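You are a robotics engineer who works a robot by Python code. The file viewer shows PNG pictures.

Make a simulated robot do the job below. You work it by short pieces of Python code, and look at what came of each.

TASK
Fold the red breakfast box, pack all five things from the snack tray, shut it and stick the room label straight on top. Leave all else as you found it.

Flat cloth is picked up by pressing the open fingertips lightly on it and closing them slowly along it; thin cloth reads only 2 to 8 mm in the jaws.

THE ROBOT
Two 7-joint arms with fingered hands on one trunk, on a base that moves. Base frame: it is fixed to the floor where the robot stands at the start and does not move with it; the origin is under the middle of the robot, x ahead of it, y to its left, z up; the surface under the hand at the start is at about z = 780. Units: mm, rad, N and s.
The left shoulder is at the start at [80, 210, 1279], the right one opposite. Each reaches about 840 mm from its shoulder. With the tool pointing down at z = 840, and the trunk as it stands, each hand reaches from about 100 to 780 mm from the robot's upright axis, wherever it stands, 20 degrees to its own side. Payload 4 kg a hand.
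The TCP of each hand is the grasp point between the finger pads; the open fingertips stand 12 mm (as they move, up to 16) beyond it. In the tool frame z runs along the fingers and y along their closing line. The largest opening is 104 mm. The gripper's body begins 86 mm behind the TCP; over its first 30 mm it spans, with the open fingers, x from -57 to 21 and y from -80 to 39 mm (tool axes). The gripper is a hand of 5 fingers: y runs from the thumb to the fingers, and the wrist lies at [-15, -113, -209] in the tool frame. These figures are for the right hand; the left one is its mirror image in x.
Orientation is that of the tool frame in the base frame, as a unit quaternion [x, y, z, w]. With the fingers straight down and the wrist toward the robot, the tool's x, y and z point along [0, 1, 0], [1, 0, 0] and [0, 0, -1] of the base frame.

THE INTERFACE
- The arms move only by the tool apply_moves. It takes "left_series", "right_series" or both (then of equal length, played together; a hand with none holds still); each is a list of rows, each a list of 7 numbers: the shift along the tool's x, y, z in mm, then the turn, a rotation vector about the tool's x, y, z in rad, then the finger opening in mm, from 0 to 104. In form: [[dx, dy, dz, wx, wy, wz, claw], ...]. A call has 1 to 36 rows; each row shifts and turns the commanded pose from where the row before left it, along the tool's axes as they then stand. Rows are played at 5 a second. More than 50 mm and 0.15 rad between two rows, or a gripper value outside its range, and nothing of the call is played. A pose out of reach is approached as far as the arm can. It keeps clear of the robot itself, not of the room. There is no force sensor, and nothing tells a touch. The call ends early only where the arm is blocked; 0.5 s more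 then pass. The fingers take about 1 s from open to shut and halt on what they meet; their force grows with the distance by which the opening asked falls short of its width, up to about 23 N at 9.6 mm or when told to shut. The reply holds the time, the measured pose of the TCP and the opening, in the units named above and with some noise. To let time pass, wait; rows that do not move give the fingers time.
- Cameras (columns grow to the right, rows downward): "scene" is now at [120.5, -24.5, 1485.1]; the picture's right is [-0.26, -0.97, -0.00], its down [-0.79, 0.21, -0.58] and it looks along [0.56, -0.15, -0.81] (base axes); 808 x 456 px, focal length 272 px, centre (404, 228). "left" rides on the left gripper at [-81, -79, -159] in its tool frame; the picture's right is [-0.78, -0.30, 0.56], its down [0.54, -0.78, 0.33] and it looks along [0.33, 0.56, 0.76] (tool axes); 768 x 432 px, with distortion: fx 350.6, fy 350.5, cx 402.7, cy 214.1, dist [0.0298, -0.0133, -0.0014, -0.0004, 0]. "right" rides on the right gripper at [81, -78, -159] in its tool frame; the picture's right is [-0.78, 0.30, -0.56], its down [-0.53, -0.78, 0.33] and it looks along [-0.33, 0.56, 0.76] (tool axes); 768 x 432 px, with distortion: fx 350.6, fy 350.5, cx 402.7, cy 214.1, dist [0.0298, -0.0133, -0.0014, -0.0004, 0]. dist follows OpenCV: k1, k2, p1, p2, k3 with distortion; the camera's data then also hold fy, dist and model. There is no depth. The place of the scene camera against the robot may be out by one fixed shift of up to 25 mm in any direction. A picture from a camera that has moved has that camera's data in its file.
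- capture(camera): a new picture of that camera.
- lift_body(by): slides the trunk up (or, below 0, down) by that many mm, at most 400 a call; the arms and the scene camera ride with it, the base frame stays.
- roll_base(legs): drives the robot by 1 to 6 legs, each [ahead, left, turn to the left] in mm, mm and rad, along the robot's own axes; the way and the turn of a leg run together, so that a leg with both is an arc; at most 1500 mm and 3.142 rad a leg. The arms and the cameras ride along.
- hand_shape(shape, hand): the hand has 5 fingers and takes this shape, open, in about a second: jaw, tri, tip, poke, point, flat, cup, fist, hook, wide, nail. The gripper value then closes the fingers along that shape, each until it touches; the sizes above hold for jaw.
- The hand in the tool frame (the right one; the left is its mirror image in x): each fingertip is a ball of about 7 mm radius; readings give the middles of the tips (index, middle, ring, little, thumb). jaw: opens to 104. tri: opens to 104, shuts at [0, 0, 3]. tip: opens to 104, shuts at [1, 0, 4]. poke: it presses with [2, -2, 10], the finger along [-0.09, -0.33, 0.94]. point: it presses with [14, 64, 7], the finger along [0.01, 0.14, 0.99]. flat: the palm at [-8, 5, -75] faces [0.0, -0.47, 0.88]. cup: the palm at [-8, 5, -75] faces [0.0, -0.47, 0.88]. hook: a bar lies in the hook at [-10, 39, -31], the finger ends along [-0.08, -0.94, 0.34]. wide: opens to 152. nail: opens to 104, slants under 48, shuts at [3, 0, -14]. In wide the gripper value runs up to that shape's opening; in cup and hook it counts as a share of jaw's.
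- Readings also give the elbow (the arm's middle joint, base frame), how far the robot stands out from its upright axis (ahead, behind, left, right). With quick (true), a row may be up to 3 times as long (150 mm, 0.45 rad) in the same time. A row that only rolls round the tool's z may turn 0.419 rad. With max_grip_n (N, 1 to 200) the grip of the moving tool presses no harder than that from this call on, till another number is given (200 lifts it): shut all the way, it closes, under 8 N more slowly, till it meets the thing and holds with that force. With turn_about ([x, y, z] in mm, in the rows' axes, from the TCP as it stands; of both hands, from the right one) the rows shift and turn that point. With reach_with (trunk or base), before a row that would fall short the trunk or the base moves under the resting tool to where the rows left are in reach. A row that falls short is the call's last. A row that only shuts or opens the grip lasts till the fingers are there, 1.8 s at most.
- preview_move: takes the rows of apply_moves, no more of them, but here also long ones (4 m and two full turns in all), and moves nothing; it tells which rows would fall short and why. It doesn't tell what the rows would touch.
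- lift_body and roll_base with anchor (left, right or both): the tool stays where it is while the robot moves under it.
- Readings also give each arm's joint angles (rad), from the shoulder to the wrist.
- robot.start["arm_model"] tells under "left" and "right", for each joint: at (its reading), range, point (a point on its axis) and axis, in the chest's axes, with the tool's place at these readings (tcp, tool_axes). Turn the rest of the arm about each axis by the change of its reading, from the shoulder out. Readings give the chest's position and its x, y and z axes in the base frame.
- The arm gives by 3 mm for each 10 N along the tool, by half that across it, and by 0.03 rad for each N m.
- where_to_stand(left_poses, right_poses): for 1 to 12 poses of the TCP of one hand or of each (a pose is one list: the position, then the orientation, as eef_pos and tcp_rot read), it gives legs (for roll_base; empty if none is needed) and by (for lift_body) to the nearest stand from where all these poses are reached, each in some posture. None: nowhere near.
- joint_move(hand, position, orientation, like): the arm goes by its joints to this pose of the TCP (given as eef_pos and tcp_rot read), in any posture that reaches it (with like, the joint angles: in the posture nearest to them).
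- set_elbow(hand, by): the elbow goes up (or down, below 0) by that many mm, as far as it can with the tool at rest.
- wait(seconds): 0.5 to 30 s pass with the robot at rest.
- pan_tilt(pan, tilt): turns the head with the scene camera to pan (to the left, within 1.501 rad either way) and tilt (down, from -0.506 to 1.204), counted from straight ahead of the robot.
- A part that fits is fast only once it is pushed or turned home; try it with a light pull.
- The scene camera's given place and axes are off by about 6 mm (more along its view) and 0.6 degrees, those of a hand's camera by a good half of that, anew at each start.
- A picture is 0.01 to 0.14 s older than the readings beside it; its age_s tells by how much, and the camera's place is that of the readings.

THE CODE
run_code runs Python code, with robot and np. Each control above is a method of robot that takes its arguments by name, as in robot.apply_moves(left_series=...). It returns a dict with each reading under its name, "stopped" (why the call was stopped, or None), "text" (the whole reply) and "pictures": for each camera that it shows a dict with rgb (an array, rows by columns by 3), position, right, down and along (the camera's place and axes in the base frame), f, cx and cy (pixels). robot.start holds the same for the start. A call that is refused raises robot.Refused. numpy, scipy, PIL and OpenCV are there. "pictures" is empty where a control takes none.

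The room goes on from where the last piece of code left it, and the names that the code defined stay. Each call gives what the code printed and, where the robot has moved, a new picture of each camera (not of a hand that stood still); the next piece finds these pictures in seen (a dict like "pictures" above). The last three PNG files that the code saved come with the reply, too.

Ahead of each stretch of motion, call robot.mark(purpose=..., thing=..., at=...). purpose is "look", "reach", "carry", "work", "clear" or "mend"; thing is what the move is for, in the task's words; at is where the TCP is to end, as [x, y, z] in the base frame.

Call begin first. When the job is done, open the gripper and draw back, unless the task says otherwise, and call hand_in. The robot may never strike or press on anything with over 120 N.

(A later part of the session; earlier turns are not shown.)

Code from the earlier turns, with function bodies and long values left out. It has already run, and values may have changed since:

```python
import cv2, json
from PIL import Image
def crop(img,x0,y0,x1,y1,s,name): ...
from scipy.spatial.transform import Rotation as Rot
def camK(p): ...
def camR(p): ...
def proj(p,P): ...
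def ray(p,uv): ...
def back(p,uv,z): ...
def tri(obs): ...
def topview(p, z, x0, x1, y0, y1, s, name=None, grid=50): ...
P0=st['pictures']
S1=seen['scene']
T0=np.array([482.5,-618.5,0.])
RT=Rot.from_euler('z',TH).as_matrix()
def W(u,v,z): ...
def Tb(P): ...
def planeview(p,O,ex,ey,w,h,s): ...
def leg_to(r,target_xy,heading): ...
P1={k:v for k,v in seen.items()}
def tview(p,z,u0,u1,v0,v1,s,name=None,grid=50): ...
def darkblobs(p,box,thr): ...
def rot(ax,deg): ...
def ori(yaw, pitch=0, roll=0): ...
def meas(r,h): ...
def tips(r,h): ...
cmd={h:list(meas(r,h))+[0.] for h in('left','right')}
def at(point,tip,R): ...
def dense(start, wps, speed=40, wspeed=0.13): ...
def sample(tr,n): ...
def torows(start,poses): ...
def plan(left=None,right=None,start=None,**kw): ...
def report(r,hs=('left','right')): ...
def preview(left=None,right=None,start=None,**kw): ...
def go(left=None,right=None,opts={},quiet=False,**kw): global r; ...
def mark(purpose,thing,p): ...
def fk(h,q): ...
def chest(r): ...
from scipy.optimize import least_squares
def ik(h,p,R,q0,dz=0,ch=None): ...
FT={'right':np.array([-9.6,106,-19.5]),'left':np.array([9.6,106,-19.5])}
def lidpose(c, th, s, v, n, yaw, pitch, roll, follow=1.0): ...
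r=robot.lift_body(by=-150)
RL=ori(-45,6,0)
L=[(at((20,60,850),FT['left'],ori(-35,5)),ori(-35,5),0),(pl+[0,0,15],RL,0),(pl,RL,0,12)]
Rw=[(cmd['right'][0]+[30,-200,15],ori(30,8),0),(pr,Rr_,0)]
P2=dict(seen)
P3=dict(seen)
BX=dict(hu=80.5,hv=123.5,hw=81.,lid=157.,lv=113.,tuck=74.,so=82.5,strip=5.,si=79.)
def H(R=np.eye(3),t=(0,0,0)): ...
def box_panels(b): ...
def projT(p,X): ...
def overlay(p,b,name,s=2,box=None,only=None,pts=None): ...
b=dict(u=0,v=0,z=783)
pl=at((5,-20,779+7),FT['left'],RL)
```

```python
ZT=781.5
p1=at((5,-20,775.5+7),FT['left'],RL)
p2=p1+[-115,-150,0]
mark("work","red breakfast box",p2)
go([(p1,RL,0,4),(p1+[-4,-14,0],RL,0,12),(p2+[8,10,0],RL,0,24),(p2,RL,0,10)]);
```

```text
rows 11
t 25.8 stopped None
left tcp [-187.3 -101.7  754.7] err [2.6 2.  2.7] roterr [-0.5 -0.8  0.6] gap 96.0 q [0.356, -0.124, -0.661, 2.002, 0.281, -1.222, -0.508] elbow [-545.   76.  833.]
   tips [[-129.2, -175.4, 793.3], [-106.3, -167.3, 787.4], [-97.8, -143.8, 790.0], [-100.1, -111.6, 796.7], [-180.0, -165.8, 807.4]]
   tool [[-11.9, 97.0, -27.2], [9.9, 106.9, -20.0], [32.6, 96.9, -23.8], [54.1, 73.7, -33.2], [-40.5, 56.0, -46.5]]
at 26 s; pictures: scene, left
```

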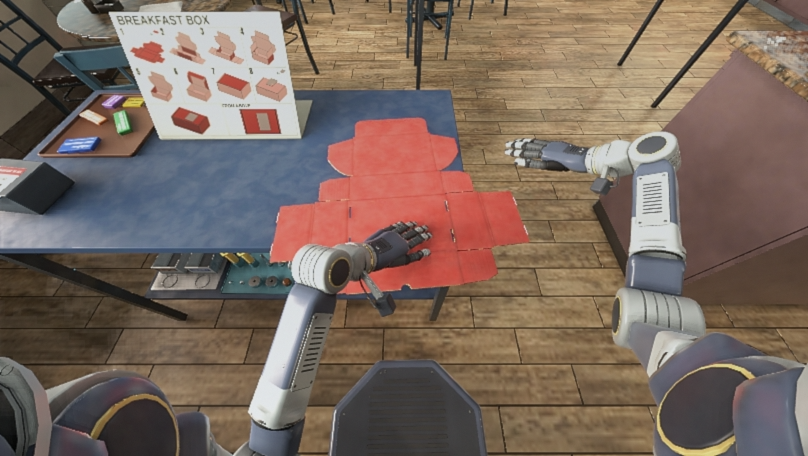

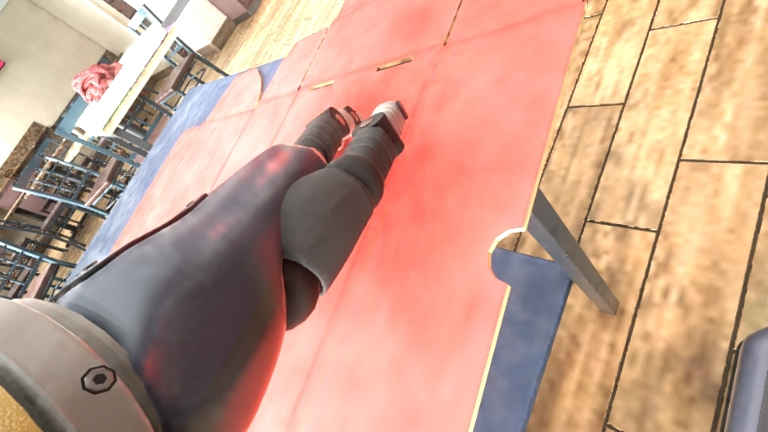

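```python
from scipy.ndimage import map_coordinates,gaussian_filter
P4=dict(seen);r4=r
CAL={k:np.zeros(6) for k in('scene','left','right')}   # shift (camera axes, mm), turn (camera axes, rad)
def fix(p,cal):
    q=dict(p);R=camR(p);q['position']=p['position']+R.T@cal[:3]
    R2=Rot.from_rotvec(cal[3:]).as_matrix().T@R;q['right'],q['down'],q['along']=R2
    return q
def redness(rgb):
    a=rgb.astype(float);return (a[...,0]-np.maximum(a[...,1],a[...,2]))/(a.sum(2)/3+20)
def outline_samples(b,step=8,names=None):
    P=box_panels(b);out=[]
    for n,poly in P.items():
        if n.startswith('slot') or (names and n not in names):continue
        for i in range(len(poly)):
            a,c=poly[i],poly[(i+1)%len(poly)];L_=np.linalg.norm(c-a)
            if L_<12:continue
            for t in np.linspace(0,1,int(L_/step)+3)[1:-1]: out.append((n,i,t))
    return out
def sample_xyz(b,S_,d=0):
    P=box_panels(b);return np.array([P[n][i]*(1-t-d)+P[n][(i+1)%len(P[n])]*(t+d) for n,i,t in S_])
def match(p,b,S_,rng=8,minc=0.2):
    X=sample_xyz(b,S_);uv=projT(p,X);tg=projT(p,sample_xyz(b,S_,0.01))-uv
    nr=np.c_[-tg[:,1],tg[:,0]];nr/=np.linalg.norm(nr,axis=1)[:,None]+1e-9
    Rd=gaussian_filter(redness(p['rgb']),0.6);k=np.arange(-rng-2,rng+2.01,0.25);res=[]
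    front=((T0+X@RT.T-p['position'])@p['along'])>40;Hh,Ww=Rd.shape
    for j in range(len(S_)):
        if not front[j] or not(rng+3<uv[j,0]<Ww-rng-3 and rng+3<uv[j,1]<Hh-rng-3):continue
        pr=map_coordinates(Rd,[uv[j,1]+k*nr[j,1],uv[j,0]+k*nr[j,0]],order=1)
        a,c=pr[:6].mean(),pr[-6:].mean()
        if abs(a-c)<minc or max(a,c)<0.25 or min(a,c)>0.22:continue
        s=np.where(np.diff(np.sign(pr-(a+c)/2))!=0)[0]
        if len(s)!=1:continue
        res.append((S_[j],uv[j]+(k[s[0]]+.125)*nr[j],nr[j]))
    return res
def resid(p,b,m):
    if not m:return np.zeros(0)
    uv=projT(p,sample_xyz(b,[x[0] for x in m]))
    return ((uv-np.array([x[1] for x in m]))*np.array([x[2] for x in m])).sum(1)
views=[(k,P[k]) for P in(P0,P1,P2,P3) for k in P]+[('scene',S1)]
b=dict(u=0,v=0,z=781.3,yaw=0);S_=outline_samples(b);x=np.zeros(21)
sig=np.r_[8,8,10,.01,.01,.01,[3,3,3,.006,.006,.006]*2]
for it,rng in enumerate((8,6,4,3)):
    cal=dict(zip(('scene','left','right'),x[:18].reshape(3,6)));bb=dict(b,u=x[18],v=x[19],yaw=x[20])
    M=[match(fix(p,cal[k]),bb,S_,rng if k!='scene' else min(rng,4),0.15) for k,p in views]
    def f(x):
        cal=dict(zip(('scene','left','right'),x[:18].reshape(3,6)));bb=dict(b,u=x[18],v=x[19],yaw=x[20])
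        return np.r_[np.concatenate([resid(fix(p,cal[k]),bb,m)*0.4 for (k,p),m in zip(views,M)]),x[:18]/sig]
    x=least_squares(f,x,loss='soft_l1',f_scale=0.5,x_scale=np.r_[sig,3,3,1]).x
cal=dict(zip(('scene','left','right'),x[:18].reshape(3,6)));bb=dict(b,u=x[18],v=x[19],yaw=x[20])
print(x[18:]);print({k:np.r_[v[:3],np.degrees(v[3:])].round(2) for k,v in cal.items()})
for (k,p),m in zip(views,M):
    e=resid(fix(p,cal[k]),bb,m);print(k,len(m),np.median(np.abs(e)).round(2) if len(e) else None)
CAL=cal
tview(fix(P4['scene'],CAL['scene']),781.5,-320,340,-470,230,2,'a.png')
overlay(fix(P3['left'],CAL['left']),bb,'b.png',2)
```

```text
[-6.24261019  1.09241928 -0.16511942]
{'scene': array([-11.16,  -7.6 ,   8.22,  -0.96,   0.42,   0.49]), 'left': array([0.28, 8.03, 6.09, 0.24, 0.03, 0.14]), 'right': array([-6.87, -0.01, -4.68, -0.25,  0.3 ,  0.22])}
scene 292 0.63
right 237 0.65
left 0 None
scene 286 0.4
right 247 0.9
left 113 0.84
scene 337 0.38
right 130 0.57
left 87 0.72
scene 296 0.37
right 67 1.73
left 49 0.62
scene 230 0.37
at 26 s; pictures: a.png, b.png
```

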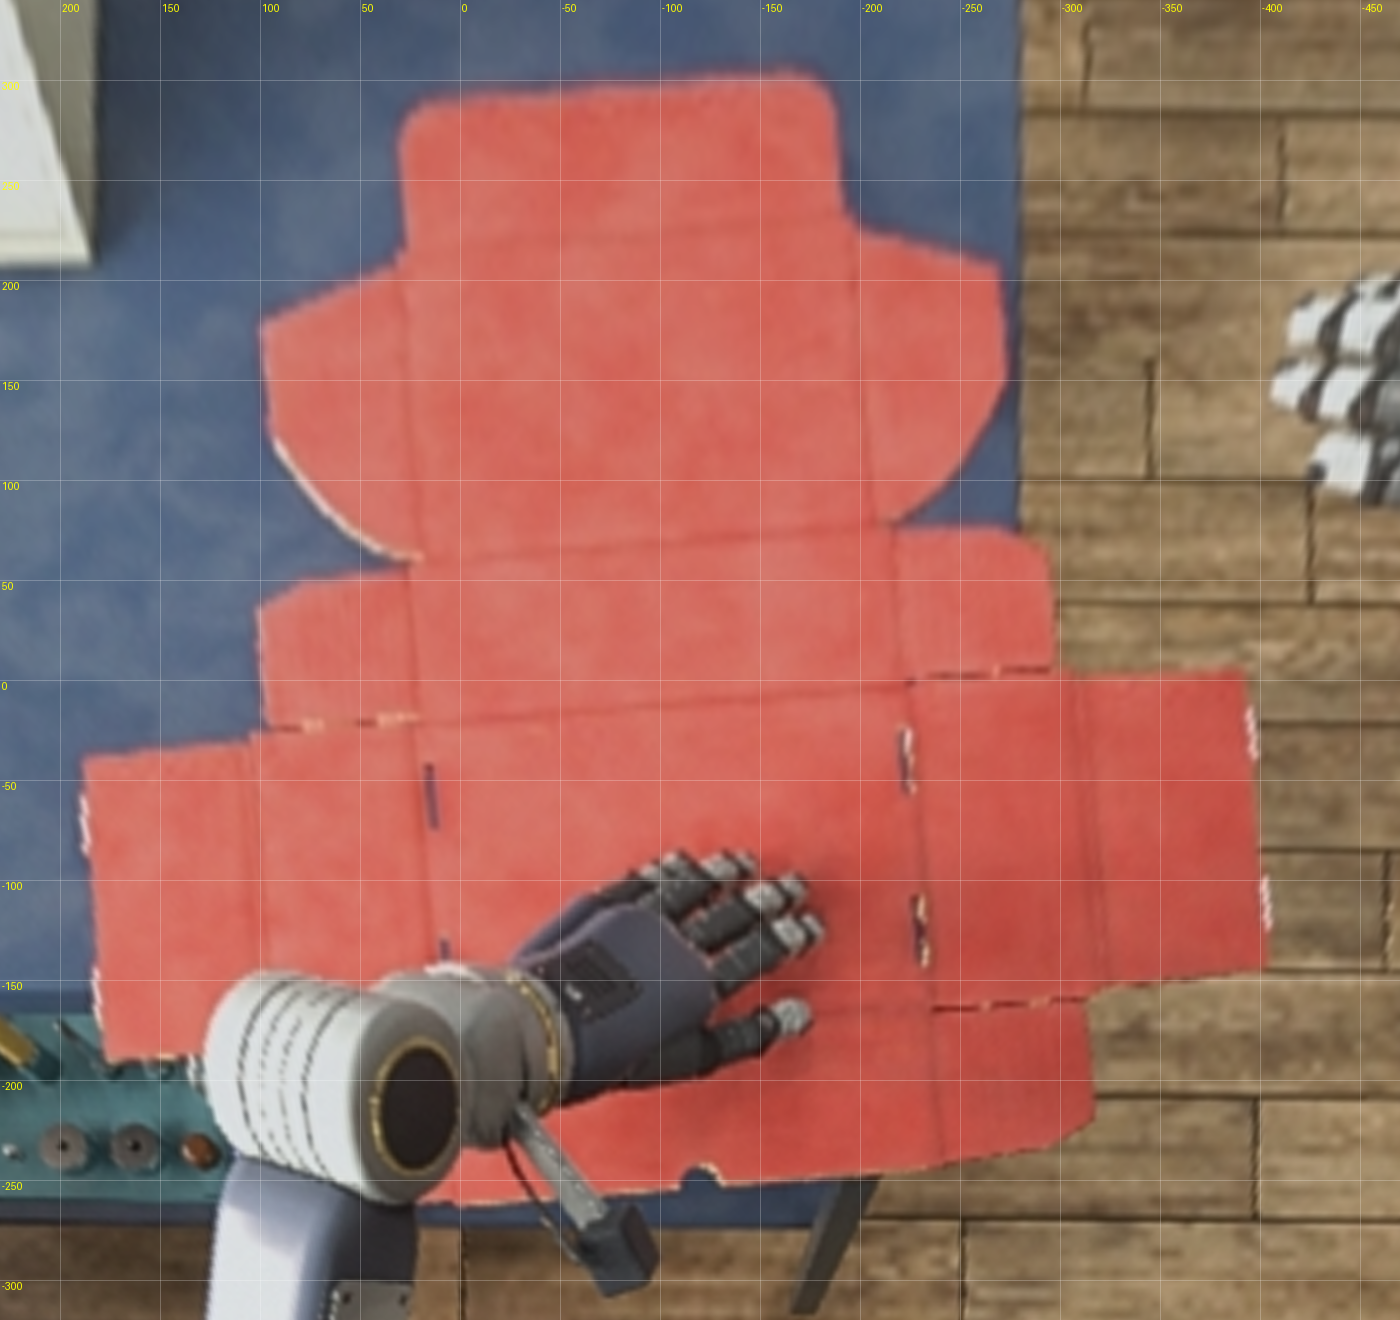

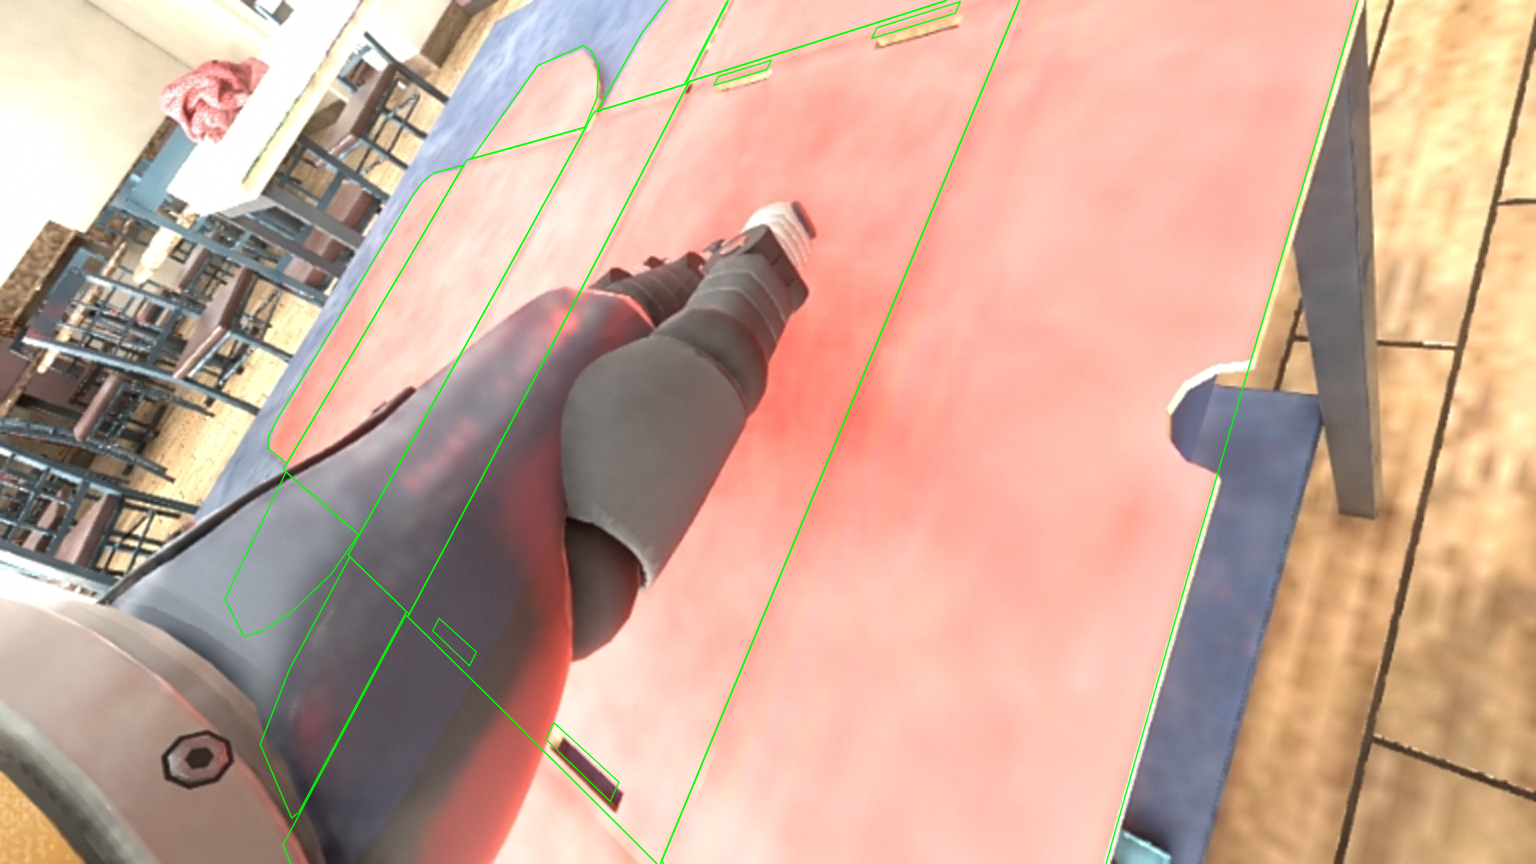

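```python
p3=cmd['left'][0]+[0,0,-3.5]
p4=p3+[-10,-80,0]
mark("work","red breakfast box",p4)
go([(p3,RL,0,4),(p3+[-2,-12,0],RL,0,12),(p4+[1,10,0],RL,0,20),(p4,RL,0,10)]);
def cam(k,P=None): return fix((P or r['pictures'])[k],CAL[k])
print(r['pictures'].keys())
```

```text
rows 6
t 27.5 stopped None
left tcp [-196.7 -183.5  753.2] err [3.2 0.2 4.7] roterr [-1.  -1.5  0.6] gap 0.2 q [0.185, 0.002, -0.857, 1.904, 0.079, -1.126, -0.112] elbow [-506.   96.  829.]
   tips [[-140.0, -256.8, 790.8], [-115.3, -248.3, 787.1], [-106.6, -225.6, 790.6], [-109.5, -192.6, 796.9], [-190.0, -247.1, 806.6]]
   tool [[-12.5, 96.0, -25.0], [10.8, 107.1, -19.6], [33.1, 98.0, -24.2], [54.7, 73.9, -33.7], [-40.5, 56.0, -46.5]]
dict_keys([])
at 28 s; pictures: scene, left
```

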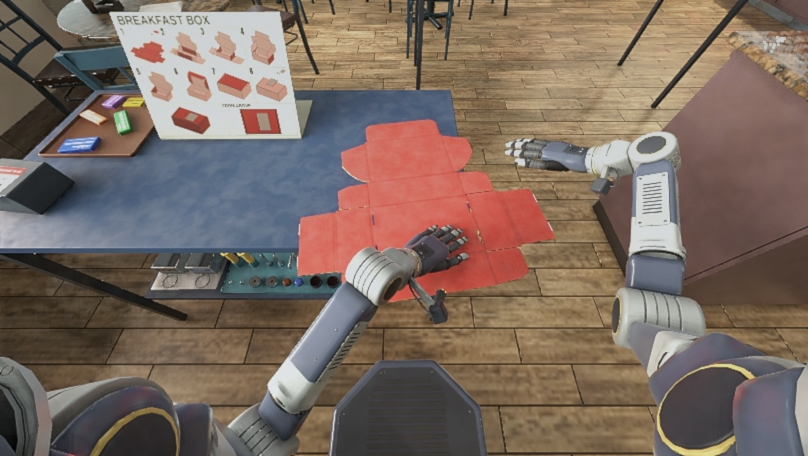

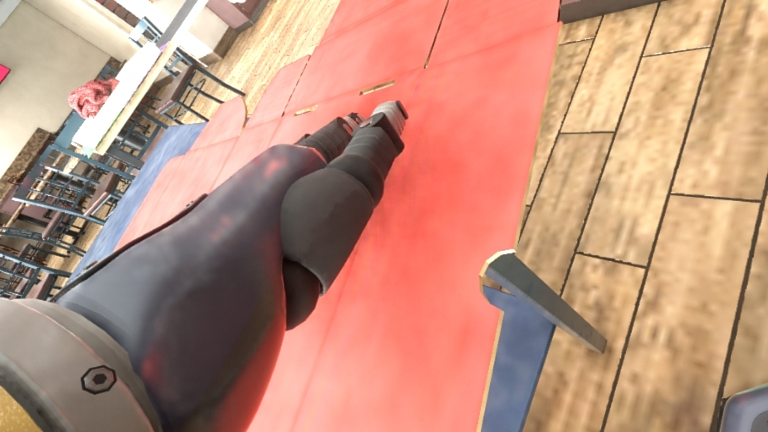

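```python
P5=dict(seen);r5=r
# improved calibration: scene shift fixed in the robot's axes, blank scale free, fingertips in the scene picture as marks
def fixs(p,cal):
    q=fix(p,np.r_[0,0,0,cal[3:]]);q['position']=p['position']+RT@cal[:3];return q
def cam(k,P=None):
    p=(P or seen)[k];return fixs(p,CAL[k]) if k=='scene' else fix(p,CAL[k])
_bp=box_panels
SC=[1.0]
def box_panels(b):
    o=_bp(b);c=np.array([b['u'],b['v'],b['z']]);return {k:c+(v-c)*SC[0] for k,v in o.items()}
views=[(k,P[k]) for P in(P1,P2,P3) for k in P]
b=dict(u=0,v=0,z=781.3,yaw=0);S_=outline_samples(b);x=np.zeros(22);x[21]=1
sig=np.r_[10,10,10,.01,.01,.01,[2.5,2.5,2.5,.005,.005,.005]*2]
def unpack(x):
    global CAL
    CAL=dict(zip(('scene','left','right'),x[:18].reshape(3,6)));SC[0]=x[21];return dict(b,u=x[18],v=x[19],yaw=x[20])
for it,rng in enumerate((8,6,5,4)):
    bb=unpack(x);M=[match(cam(k,{k:p}),bb,S_,rng if k!='scene' else min(rng,4),0.15) for k,p in views]
    def f(x):
        bb=unpack(x);return np.r_[np.concatenate([resid(cam(k,{k:p}),bb,m)*0.15 for (k,p),m in zip(views,M)]),x[:18]/sig]
    x=least_squares(f,x,x_scale=np.r_[sig,3,3,1,.01]).x
bb=unpack(x);print(x[18:]);print({k:np.r_[v[:3],np.degrees(v[3:])].round(2) for k,v in CAL.items()})
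for (k,p),m in zip(views,M):
    e=resid(cam(k,{k:p}),bb,m);print(k,len(m),np.median(np.abs(e)).round(2))
def fitbox(b,keys,P=None,cams=('scene',),names=None,rngs=(6,4,3),prior=None):
    b=dict(b);S_=outline_samples(b,names=names);cs=[cam(k,P) for k in cams];x0=np.array([b.get(k,0.) for k in keys],float);x=x0.copy()
    for rng in rngs:
        bb=dict(b,**dict(zip(keys,x)));M=[match(c,bb,S_,rng if k=='scene' else rng*2,0.15) for k,c in zip(cams,cs)]
        x=least_squares(lambda x:np.r_[np.concatenate([resid(c,dict(b,**dict(zip(keys,x))),m) for c,m in zip(cs,M)]),(x-x0)*0.05],x,loss='soft_l1',f_scale=0.7).x
    bb=dict(b,**dict(zip(keys,[round(float(t),1) for t in x])))
    print({k:bb[k] for k in keys},[(len(m),np.median(np.abs(resid(c,bb,m))).round(2) if m else None) for c,m in zip(cs,M)]);return bb
B=fitbox(dict(u=-100,v=-168,z=781.3,yaw=7),['u','v','yaw'])
overlay(cam('scene'),B,'a.png',4,(270,100,620,330),pts=np.r_[tips(r,'left'),tips(r,'right')])
tview(cam('scene'),781,-320,340,-520,180,2,'b.png')
overlay(cam('left'),B,'c.png',2)
```

```text
[-3.08858833e-01 -1.44645207e+00 -9.32198759e-04  1.01106884e+00]
{'scene': array([ 9.79,  1.21, -4.11, -0.48, -0.  ,  0.36]), 'left': array([-3.17,  1.62,  4.59, -0.11,  0.09, -0.02]), 'right': array([ 0.38,  2.19, -3.92, -0.01,  0.12,  0.1 ])}
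scene 298 0.38
right 251 0.59
left 111 0.86
scene 337 0.38
right 138 0.75
left 89 1.29
scene 300 0.38
right 88 0.59
left 52 1.03
{'u': -98.7, 'v': -170.9, 'yaw': 8.8} [(268, np.float64(0.35))]
at 28 s; pictures: a.png, b.png, c.png
```

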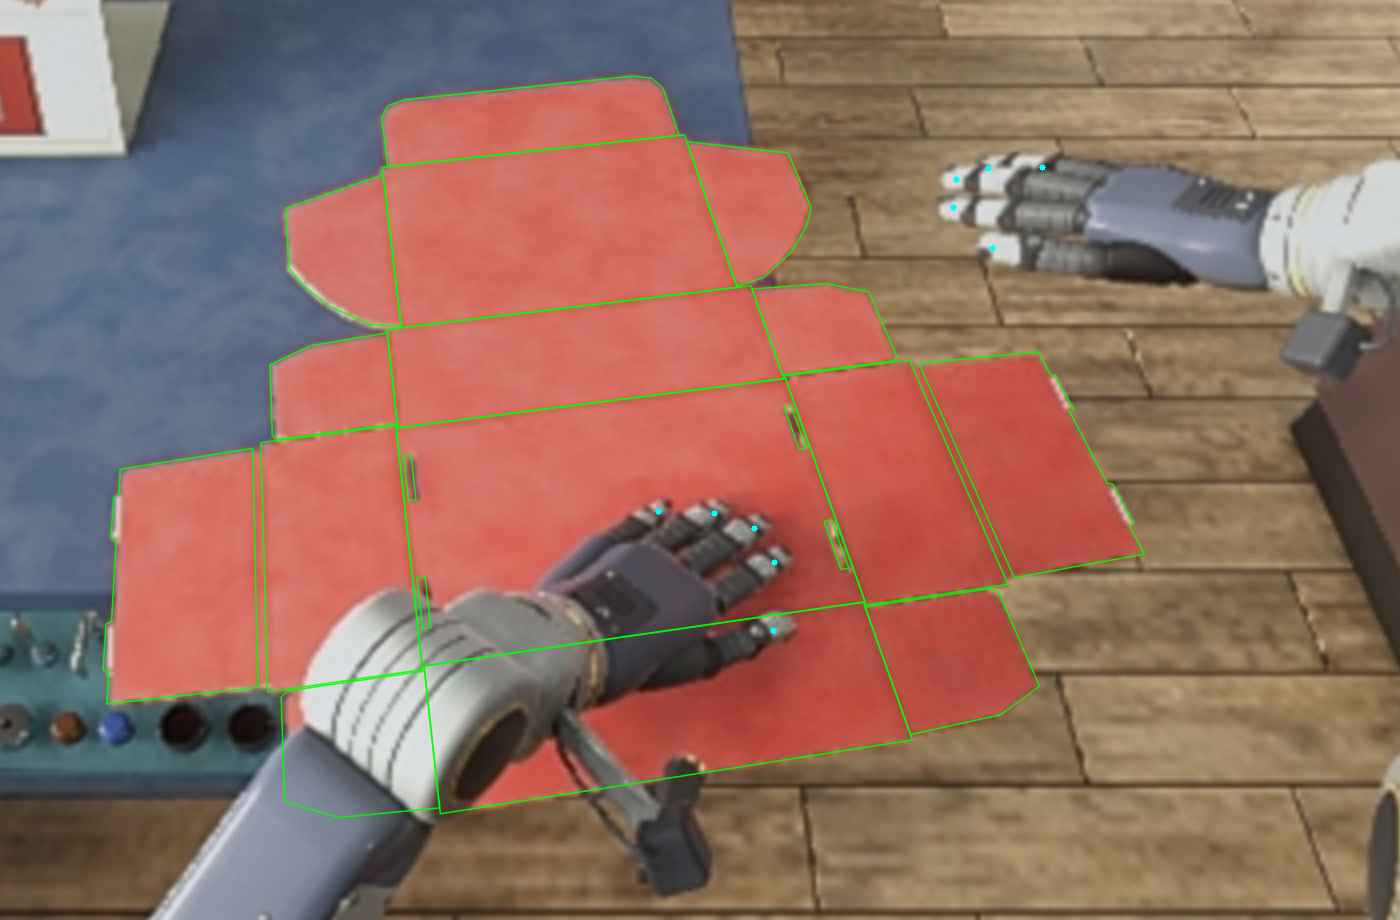

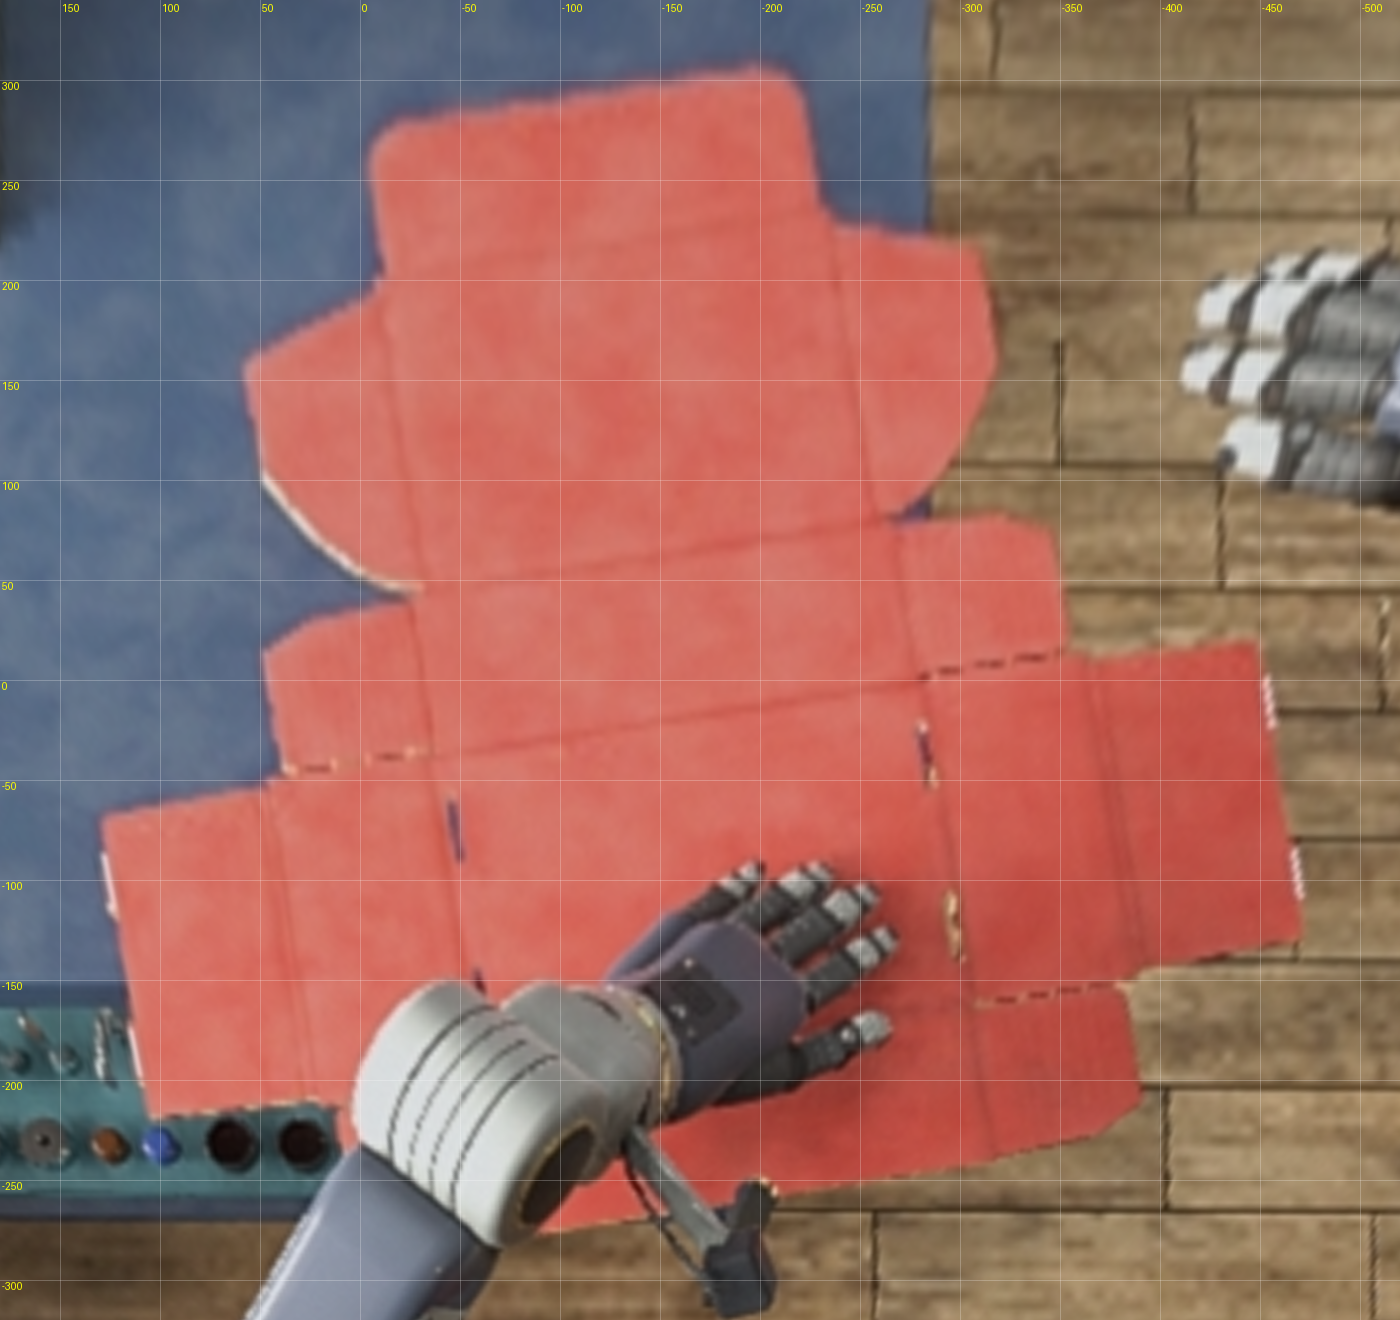

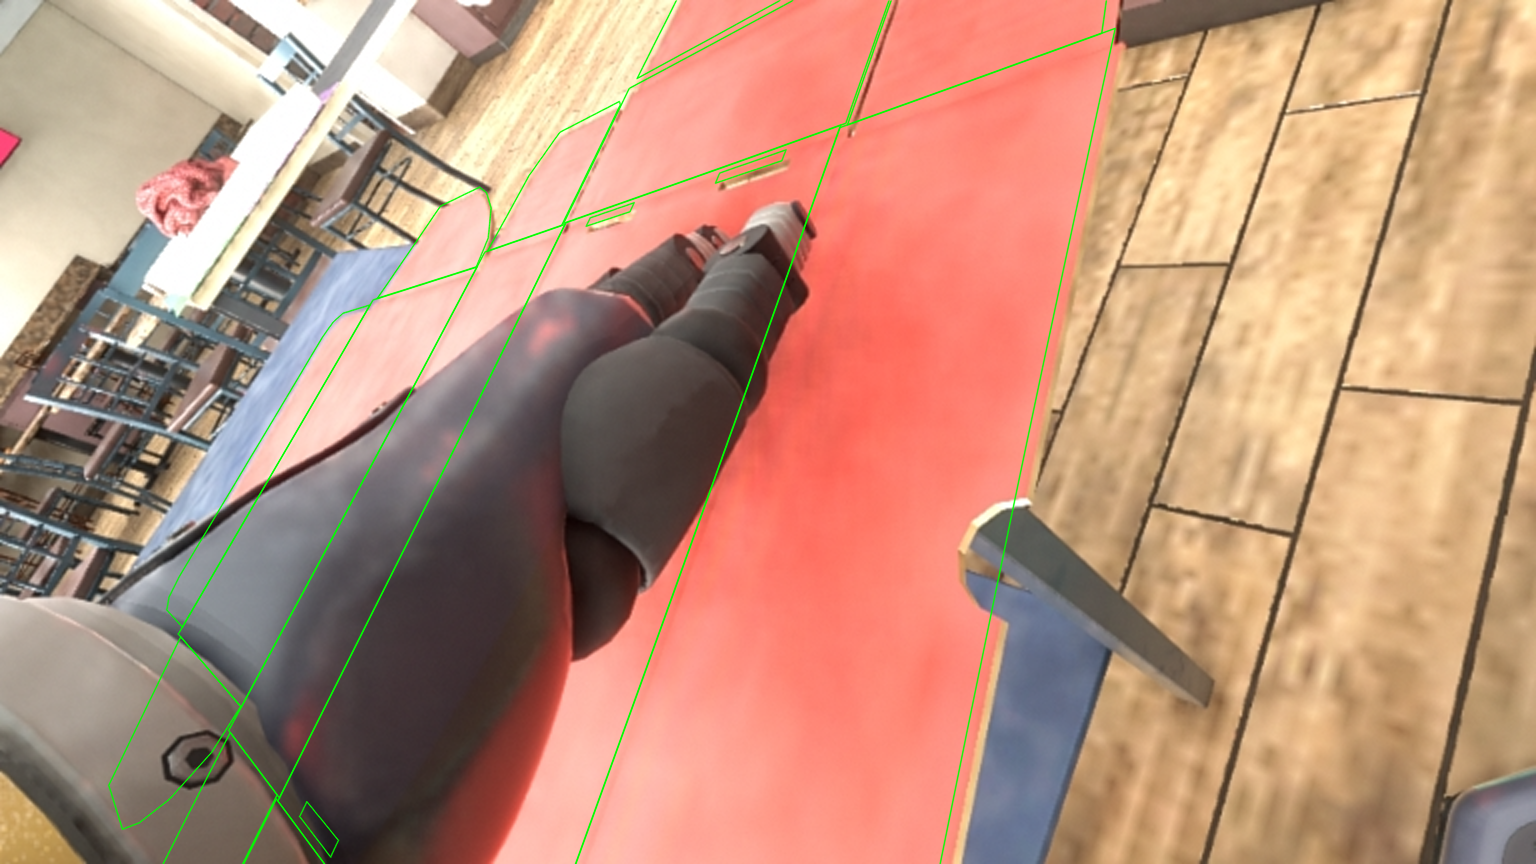

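```python
mark("reach","red breakfast box lid",(140,-400,760))
r=robot.roll_base(legs=[[70,-60,0]],anchor="left")
report(r);print(chest(r)[0])
```

```text
t 30.2 stopped None
left tcp [-196.9 -183.9  753.6] err [ 3.  -0.2  5.1] roterr [-1.1 -1.5  0.5] gap 0.2 q [0.232, -0.466, -0.627, 2.161, 0.112, -1.075, -0.555] elbow [-569.    3.  867.]
   tips [[-140.3, -256.1, 790.7], [-116.9, -247.4, 787.6], [-106.9, -226.1, 791.1], [-110.4, -192.8, 797.6], [-190.4, -247.4, 807.1]]
   tool [[-11.7, 95.2, -24.4], [10.9, 105.2, -19.8], [33.1, 98.0, -24.2], [54.5, 73.2, -34.0], [-40.5, 56.0, -46.5]]
right tcp [ 101.4 -511.   802.3] err [ 67.  -59.   -1.4] roterr [ 0.2 -0.  -0.1] gap 0.2 q [0.794, 0.806, -0.532, 1.014, 1.201, -1.332, -1.155] elbow [-284. -546.  907.]
   tips [[154.0, -444.1, 847.1], [178.1, -450.5, 848.6], [186.4, -471.9, 850.1], [184.3, -505.5, 852.3], [103.1, -451.9, 862.1]]
   tool [[10.4, 93.3, -21.1], [-11.2, 105.8, -19.3], [-32.1, 97.3, -23.2], [-54.5, 73.6, -32.0], [40.8, 57.1, -46.4]]
[-498.63349968 -185.50127491 1129.3       ]
at 30 s; pictures: scene, right
```

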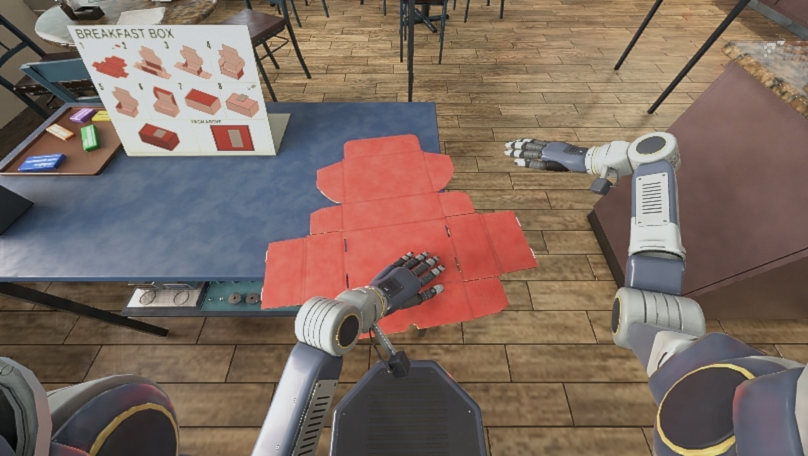

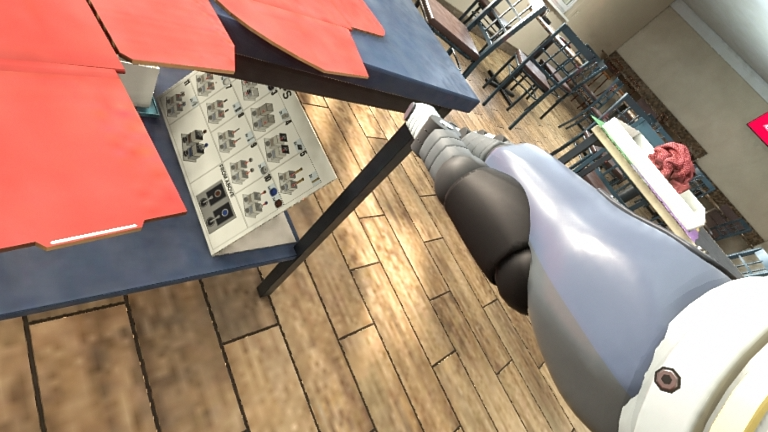

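```python
cmd['right']=list(meas(r,'right'))+[0.]
B=fitbox(B,['u','v','yaw'],cams=('scene','right'))
def caps(a,b,r0,r1,n=6): return [np.r_[np.array(a)*(1-t)+np.array(b)*t,r0*(1-t)+r1*t] for t in np.linspace(0,1,n)]
MCP=[(10,30,-68),(-10,33,-68),(-29,29,-71),(-45,20,-76)]
def body():
    o=[]
    for m,e in zip(MCP,[(4,-42,-106),(-10,-42,-106),(-22,-42,-106),(-32,-40,-106)]): o+=[('palm',s) for s in caps(m,e,12,19)]
    o+=[('flange',s) for s in caps((-15,-48,-122),(-15,-85,-172),33,36,3)]+[('wrist',np.array([-15,-113,-209,58.]))]
    o+=[('cam',np.array([83,-81,-165,27.]))]+[('cam',s) for s in caps((15,-75,-160),(75,-85,-172),12,12,3)]
    return o
def handmodel(shape):
    o=body();nm=['index','middle','ring','little']
    if shape=='flat':
        for n,m,t in zip(nm,MCP,[(11,93,-21),(-10,106,-19.5),(-32.5,97,-23.5),(-54.5,73,-32)]): o+=[(n,s) for s in caps(m,t,10,7,9)]
        o+=[('thumb',s) for s in caps((32,5,-72),(41,56.5,-46.5),11,7.5,7)]+[('thenar',s) for s in caps((20,-35,-92),(30,0,-74),16,15,4)]
    else:
        tp=np.array(shape,float)
        for n,m,t in zip(nm,MCP,tp[:4]):
            m=np.array(m,float);d=np.linalg.norm(t-m);Lf=88 if n!='little' else 72;bul=np.sqrt(max(Lf**2-d**2,0))/2*0.85
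            e=(t-m)/d;k=(m+t)/2+bul*np.array([0,e[2],-e[1]])
            o+=[(n,s) for s in caps(m,k,10,9,5)+caps(k,t,9,7,6)]
        t=tp[4];m=np.array((5,-32,-92.));k=(m+t)/2+[0,-12,0]
        o+=[('thenar',s) for s in caps(m,k,17,14,4)]+[('thumb',s) for s in caps(k,t,11,7.5,6)]
    return [n for n,s in o],np.array([s for n,s in o])
def placed(hm,h,p,R):
    S_=hm[1].copy()
    if h=='left':S_[:,0]*=-1
    return np.c_[S_[:,:3]@R.T+p,S_[:,3]]
def polydist(X,poly):
    n=np.cross(poly[1]-poly[0],poly[-1]-poly[0]);n/=np.linalg.norm(n);e1=(poly[1]-poly[0])/np.linalg.norm(poly[1]-poly[0]);e2=np.cross(n,e1)
    c=np.c_[(poly-poly[0])@e1,(poly-poly[0])@e2].astype(np.float32);Y=X-poly[0]
    d=np.array([max(0,-cv2.pointPolygonTest(c,(float(y@e1),float(y@e2)),True)) for y in Y]);return np.hypot(d,Y@n)
TE=dict(near=-151.,right=-285.,far=478.,left=960.,z=780.)
def clear(hm,h,p,R,b,lim=10,other=None):
    S_=placed(hm,h,p,R);o=[]
    for n,poly in box_panels(b).items():
        if n.startswith('slot'):continue
        d=polydist(S_[:,:3],poly)-S_[:,3]-1;i=d.argmin()
        if d[i]<lim:o.append('%s/%s %.0f'%(hm[0][i],n,d[i]))
    lo=np.array([TE['near'],TE['right'],720]);hi=np.array([TE['far'],TE['left'],TE['z']])
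    d=np.linalg.norm(np.maximum(0,np.maximum(lo-S_[:,:3],S_[:,:3]-hi)),axis=1)-S_[:,3];i=d.argmin()
    if d[i]<lim:o.append('%s/TABLE %.0f'%(hm[0][i],d[i]))
    if other is not None:
        D=np.linalg.norm(S_[:,None,:3]-other[None,:,:3],axis=2)-S_[:,3,None]-other[None,:,3]
        if D.min()<lim+25:o.append('%s/OTHER %.0f'%(hm[0][np.unravel_index(D.argmin(),D.shape)[0]],D.min()))
    return o
FLAT=handmodel('flat')
def bx(b,p): return np.array([b['u'],b['v'],b['z']])+rot('z',b['yaw'])@np.array(p,float)
def lidpose(b,th,s,v,n,yaw,pitch,roll,phi=None,ref=FT['right']):
    Q=rot('y',-th);tip=bx(b,np.array([81.4,0,0])+Q@np.array([s,v,n]))
    R=rot('z',b['yaw'])@rot('y',-(th if phi is None else phi))@ori(yaw,pitch,roll)
    return at(tip,ref,R),R
TH_R=np.array([41,56.5,-46.5])
RL2=ori(-35,6,0);pL2=at(bx(B,(18,-35,0))*[1,1,0]+[0,0,774+7],FT['left'],RL2)
oth=placed(FLAT,'left',pL2,RL2)
sweep=[(0,165,-222,30,58,15,0,None,FT['right']),(0,168,-205,-14,60,17,-4,None,FT['right']),(0,172,-168,-17,60,19,-6,None,FT['right']),(5,172,-166,-8,60,20,-8,None,FT['right']),(10,170,-160,-8,60,22,-9,None,FT['right']),(14,166,-135,-8,62,23,-10,None,FT['right']),(19,162,-100,-8,66,24,-10,None,FT['right']),(30,158,-60,-8,74,25,-8,None,FT['right']),(45,150,-35,-8,80,25,-6,42,FT['right']),(65,105,-72,-8,82,25,-6,45,TH_R),(90,105,-72,-8,84,25,-6,45,TH_R),(110,105,-72,-8,84,25,-6,45,TH_R),(125,105,-72,-8,84,25,-6,45,TH_R)]
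q=np.array(r['right_joint angles'])
for w in sweep:
    p,R=lidpose(B,*w)
    for _ in range(2): q,e,pts=ik('right',p,R,q)
    print(w[:4],q.round(2),round(e,1),np.linalg.norm(pts[5]-pts[1]).round(),clear(FLAT,'right',p,R,dict(B,B=w[0]),10,oth),clear(FLAT,'left',pL2+[0,0,8],RL2,dict(B,B=w[0]),10)[2:])
```

```text
{'u': -100.1, 'v': -170.3, 'yaw': 8.4} [(280, np.float64(0.45)), (62, np.float64(1.41))]
(0, 165, -222, 30) [ 0.52  0.99 -0.5   0.52  1.33 -1.4  -1.57] 0.0 569.0 [] []
(0, 168, -205, -14) [ 0.45  0.99 -0.46  0.34  1.38 -1.3  -1.81] 0.0 585.0 [] []
(0, 172, -168, -17) [ 0.42  0.9  -0.46  0.46  1.39 -1.24 -1.78] 0.0 575.0 ['middle/DR 3', 'middle/TABLE 8'] []
(5, 172, -166, -8) [ 0.45  0.83 -0.44  0.6   1.41 -1.22 -1.83] 0.0 562.0 ['middle/DR -6', 'middle/TABLE 8'] []
(10, 170, -160, -8) [ 0.46  0.78 -0.4   0.65  1.46 -1.2  -1.94] 0.0 556.0 ['middle/DR -7', 'cam/Ri 9', 'index/TABLE 10'] []
(14, 166, -135, -8) [ 0.43  0.73 -0.39  0.71  1.49 -1.18 -2.01] 0.0 549.0 ['thumb/BR 6', 'middle/DR -9', 'cam/Ri -1'] []
(19, 162, -100, -8) [ 0.38  0.72 -0.38  0.73  1.54 -1.18 -2.11] 0.0 546.0 ['thumb/B 9', 'thenar/BR -4', 'ring/lid -2', 'middle/DR -9', 'cam/Ri -6'] []
(30, 158, -60, -8) [ 0.32  0.75 -0.37  0.74  1.59 -1.23 -2.27] 0.0 545.0 ['thumb/B 4', 'thenar/BR -3', 'middle/lid -10', 'palm/DR -12', 'cam/Ri -1'] []
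(45, 150, -35, -8) [ 0.33  0.69 -0.38  0.91  1.59 -1.26 -2.35] 0.0 521.0 ['thumb/B -2', 'thenar/BR -3', 'index/lid -10', 'palm/DR -10'] []
(65, 105, -72, -8) [ 0.36  0.66 -0.4   1.1   1.55 -1.27 -2.26] 0.0 491.0 ['palm/lid -7', 'palm/DR -18'] []
(90, 105, -72, -8) [ 0.43  0.56 -0.42  1.32  1.49 -1.34 -2.16] 0.0 450.0 ['thumb/lid -3', 'flange/DR -11'] []
(110, 105, -72, -8) [ 0.49  0.44 -0.42  1.46  1.45 -1.39 -2.13] 0.0 420.0 ['thumb/lid -2', 'thenar/DR -5'] []
(125, 105, -72, -8) [ 0.53  0.35 -0.42  1.54  1.43 -1.43 -2.15] 0.0 403.0 ['thumb/lid -1', 'thenar/DR -4'] []
at 30 s; pictures: none, as the robot has not moved
```

```python
pl0=cmd['left'][0]
L=[(pl0+[0,0,20],RL,0,14),(pL2+[-5,-8,24],RL2,0,30),(pL2+[0,0,9],RL2,0,12),(pL2,RL2,0,6)]
Rw=[(*lidpose(B,0,168,-245,32,58,15,0),0),(*lidpose(B,0,168,-208,-14,60,16,-3),0,25),(*lidpose(B,0,172,-172,-19,60,17,-5),0,14)]
mark("reach","red breakfast box lid",Rw[-1][0])
go(L,Rw);
```

```text
rows 8
t 32.9 stopped None
left tcp [-165.3 -150.4  755.1] err [2.1 0.4 4.6] roterr [-1.1 -1.7  0.4] gap 0.2 q [0.297, -0.435, -0.597, 2.161, 0.075, -1.066, -0.454] elbow [-561.   -7.  866.]
   tips [[-97.1, -211.7, 792.5], [-72.9, -199.9, 790.7], [-69.4, -176.5, 792.7], [-75.7, -145.7, 801.8], [-148.0, -211.7, 808.9]]
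   tool [[-11.7, 95.2, -24.4], [11.8, 108.0, -20.8], [33.1, 98.0, -24.2], [54.8, 76.8, -36.3], [-40.5, 56.0, -46.5]]
right tcp [ 134.5 -390.7  711.8] err [-1.1 -0.3 -0.2] roterr [-0.2  0.2 -0.2] gap 0.2 q [0.435, 0.895, -0.482, 0.506, 1.351, -1.251, -1.714] elbow [-223. -496.  929.]
   tips [[152.1, -308.1, 757.8], [176.6, -304.4, 761.5], [192.4, -320.7, 764.6], [203.6, -352.4, 768.1], [107.3, -335.4, 769.0]]
   tool [[10.4, 93.3, -21.1], [-11.2, 105.8, -19.3], [-32.1, 97.3, -23.2], [-54.5, 73.6, -32.0], [40.8, 57.1, -46.4]]
at 33 s; pictures: scene, right, left
```

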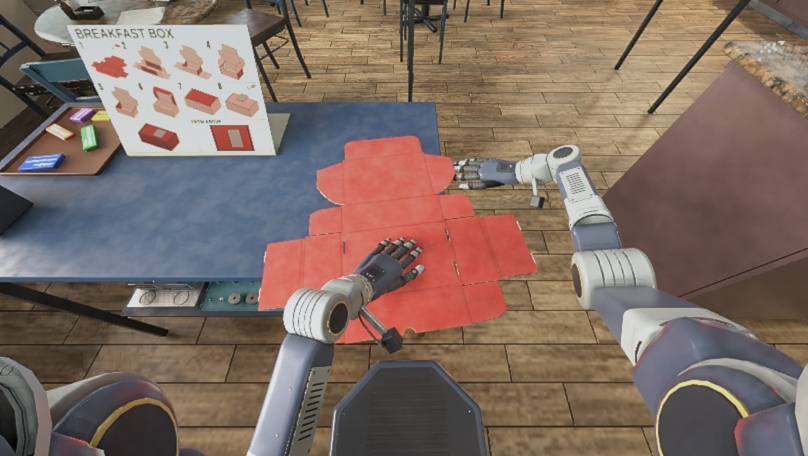

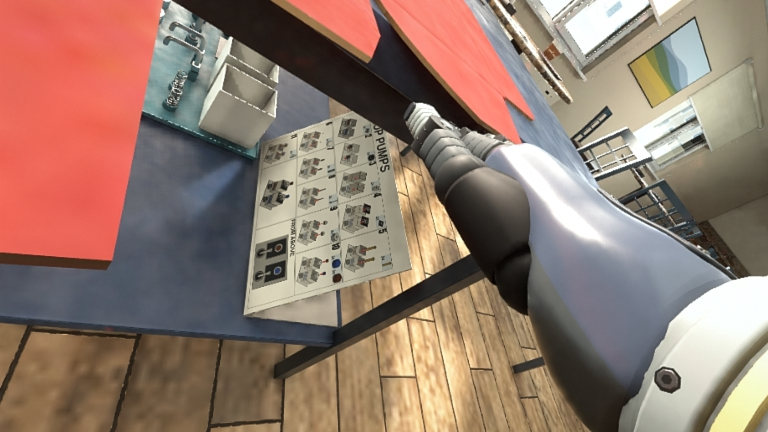

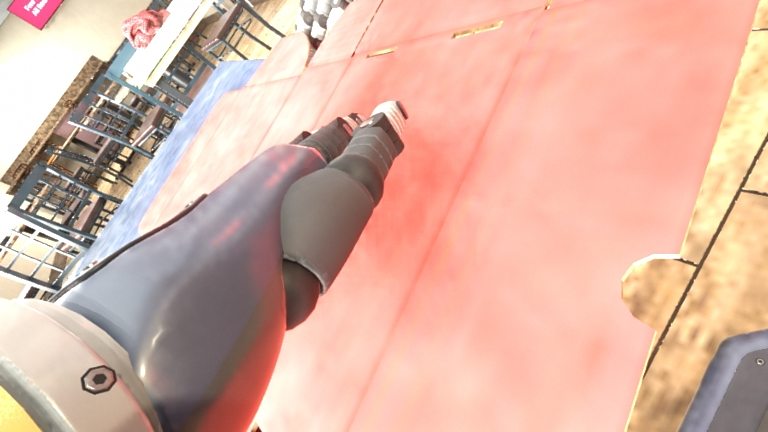

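```python
B=fitbox(B,['u','v','yaw'],cams=('scene',))
Rw=[(*lidpose(B,0,173,-165,-14,60,17,-5),0,10),(*lidpose(B,4,174,-164,-8,60,18,-6),0,12),(*lidpose(B,8,173,-160,-8,61,18,-6),0,14),(*lidpose(B,12,170,-135,-8,64,19,-6),0,16),(*lidpose(B,17,165,-105,-8,68,20,-6),0,20)]
mark("work","red breakfast box back wall",Rw[-1][0])
go(None,Rw);
```

```text
{'u': -105.6, 'v': -169.0, 'yaw': 7.8} [(270, np.float64(0.33))]
rows 7
t 34.8 stopped None
right tcp [ 139.6 -327.8  758.5] err [ 0.5 -0.8  0.7] roterr [-0.   0.4 -0.1] gap 0.2 q [0.433, 0.745, -0.473, 0.803, 1.459, -1.21, -1.904] elbow [-251. -481.  895.]
   tips [[129.2, -247.9, 811.2], [149.2, -239.9, 823.8], [166.8, -255.9, 830.1], [180.9, -286.0, 835.7], [88.3, -281.7, 807.3]]
   tool [[10.4, 93.3, -21.1], [-10.0, 107.6, -20.1], [-32.1, 97.3, -23.2], [-54.5, 73.6, -32.0], [39.9, 57.5, -47.2]]
at 35 s; pictures: scene, right
```

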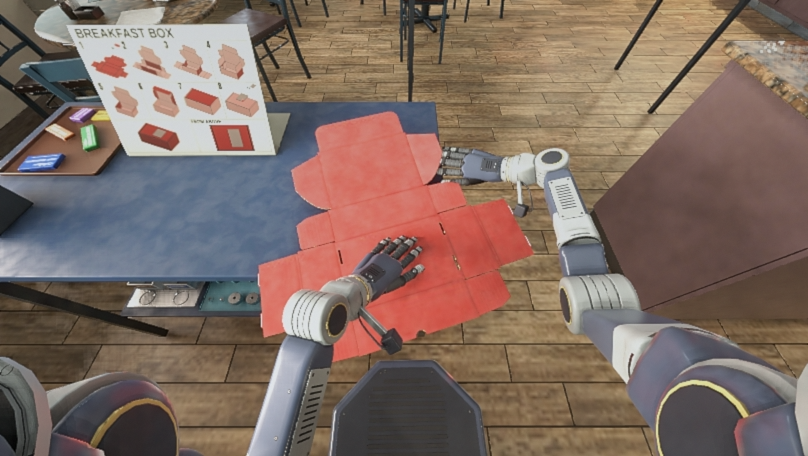

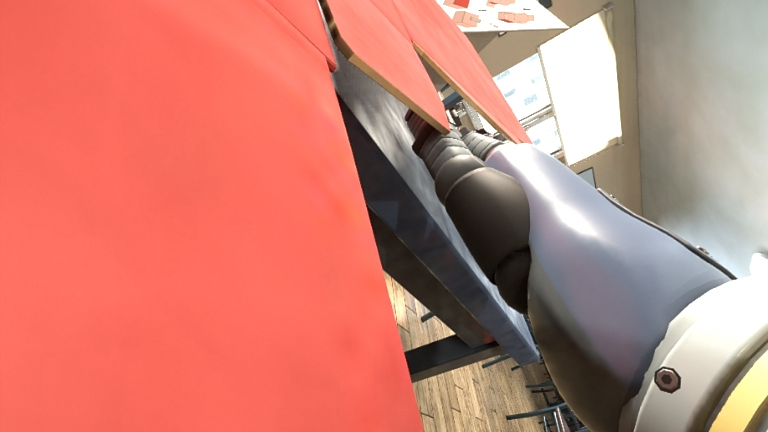

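```python
B=fitbox(dict(B,u=-110,v=-172,yaw=16),['u','v','yaw'],names=['L','Li','R','Ri','F','FR'],rngs=(10,6,4,3))
B=fitbox(dict(B,B=20),['B','lid'],names=['lid','tuck','DL','BL'],rngs=(10,6,4,3))
B=fitbox(B,['u','v','yaw','B','lid','DR','BR','tuck'],cams=('scene',))
overlay(cam('scene'),B,'a.png',4,(240,90,590,370),pts=tips(r,'right'))
overlay(cam('right'),B,'b.png',2)
x=robot.capture(camera='left');Image.fromarray(x['pictures']['left']['rgb']).save('c.png');report(x)
```

```text
{'u': -111.9, 'v': -168.4, 'yaw': 16.6} [(80, np.float64(0.84))]
{'B': 20.3, 'lid': -4.0} [(96, np.float64(0.64))]
{'u': -112.7, 'v': -168.0, 'yaw': 17.0, 'B': 22.1, 'lid': -5.7, 'DR': 20.5, 'BR': 13.4, 'tuck': -1.2} [(224, np.float64(0.49))]
Traceback (most recent call last):
  File "code23", line 7, in <module>
    x=robot.capture(camera='left');Image.fromarray(x['pictures']['left']['rgb']).save('c.png');report(x)
                                                                                               ~~~~~~^^^
  File "code9", line 42, in report
    print('t',r['time_s'],'stopped',r['stopped'])
              ~^^^^^^^^^^
KeyError: 'time_s'
at 35 s; pictures: a.png, b.png, c.png
```

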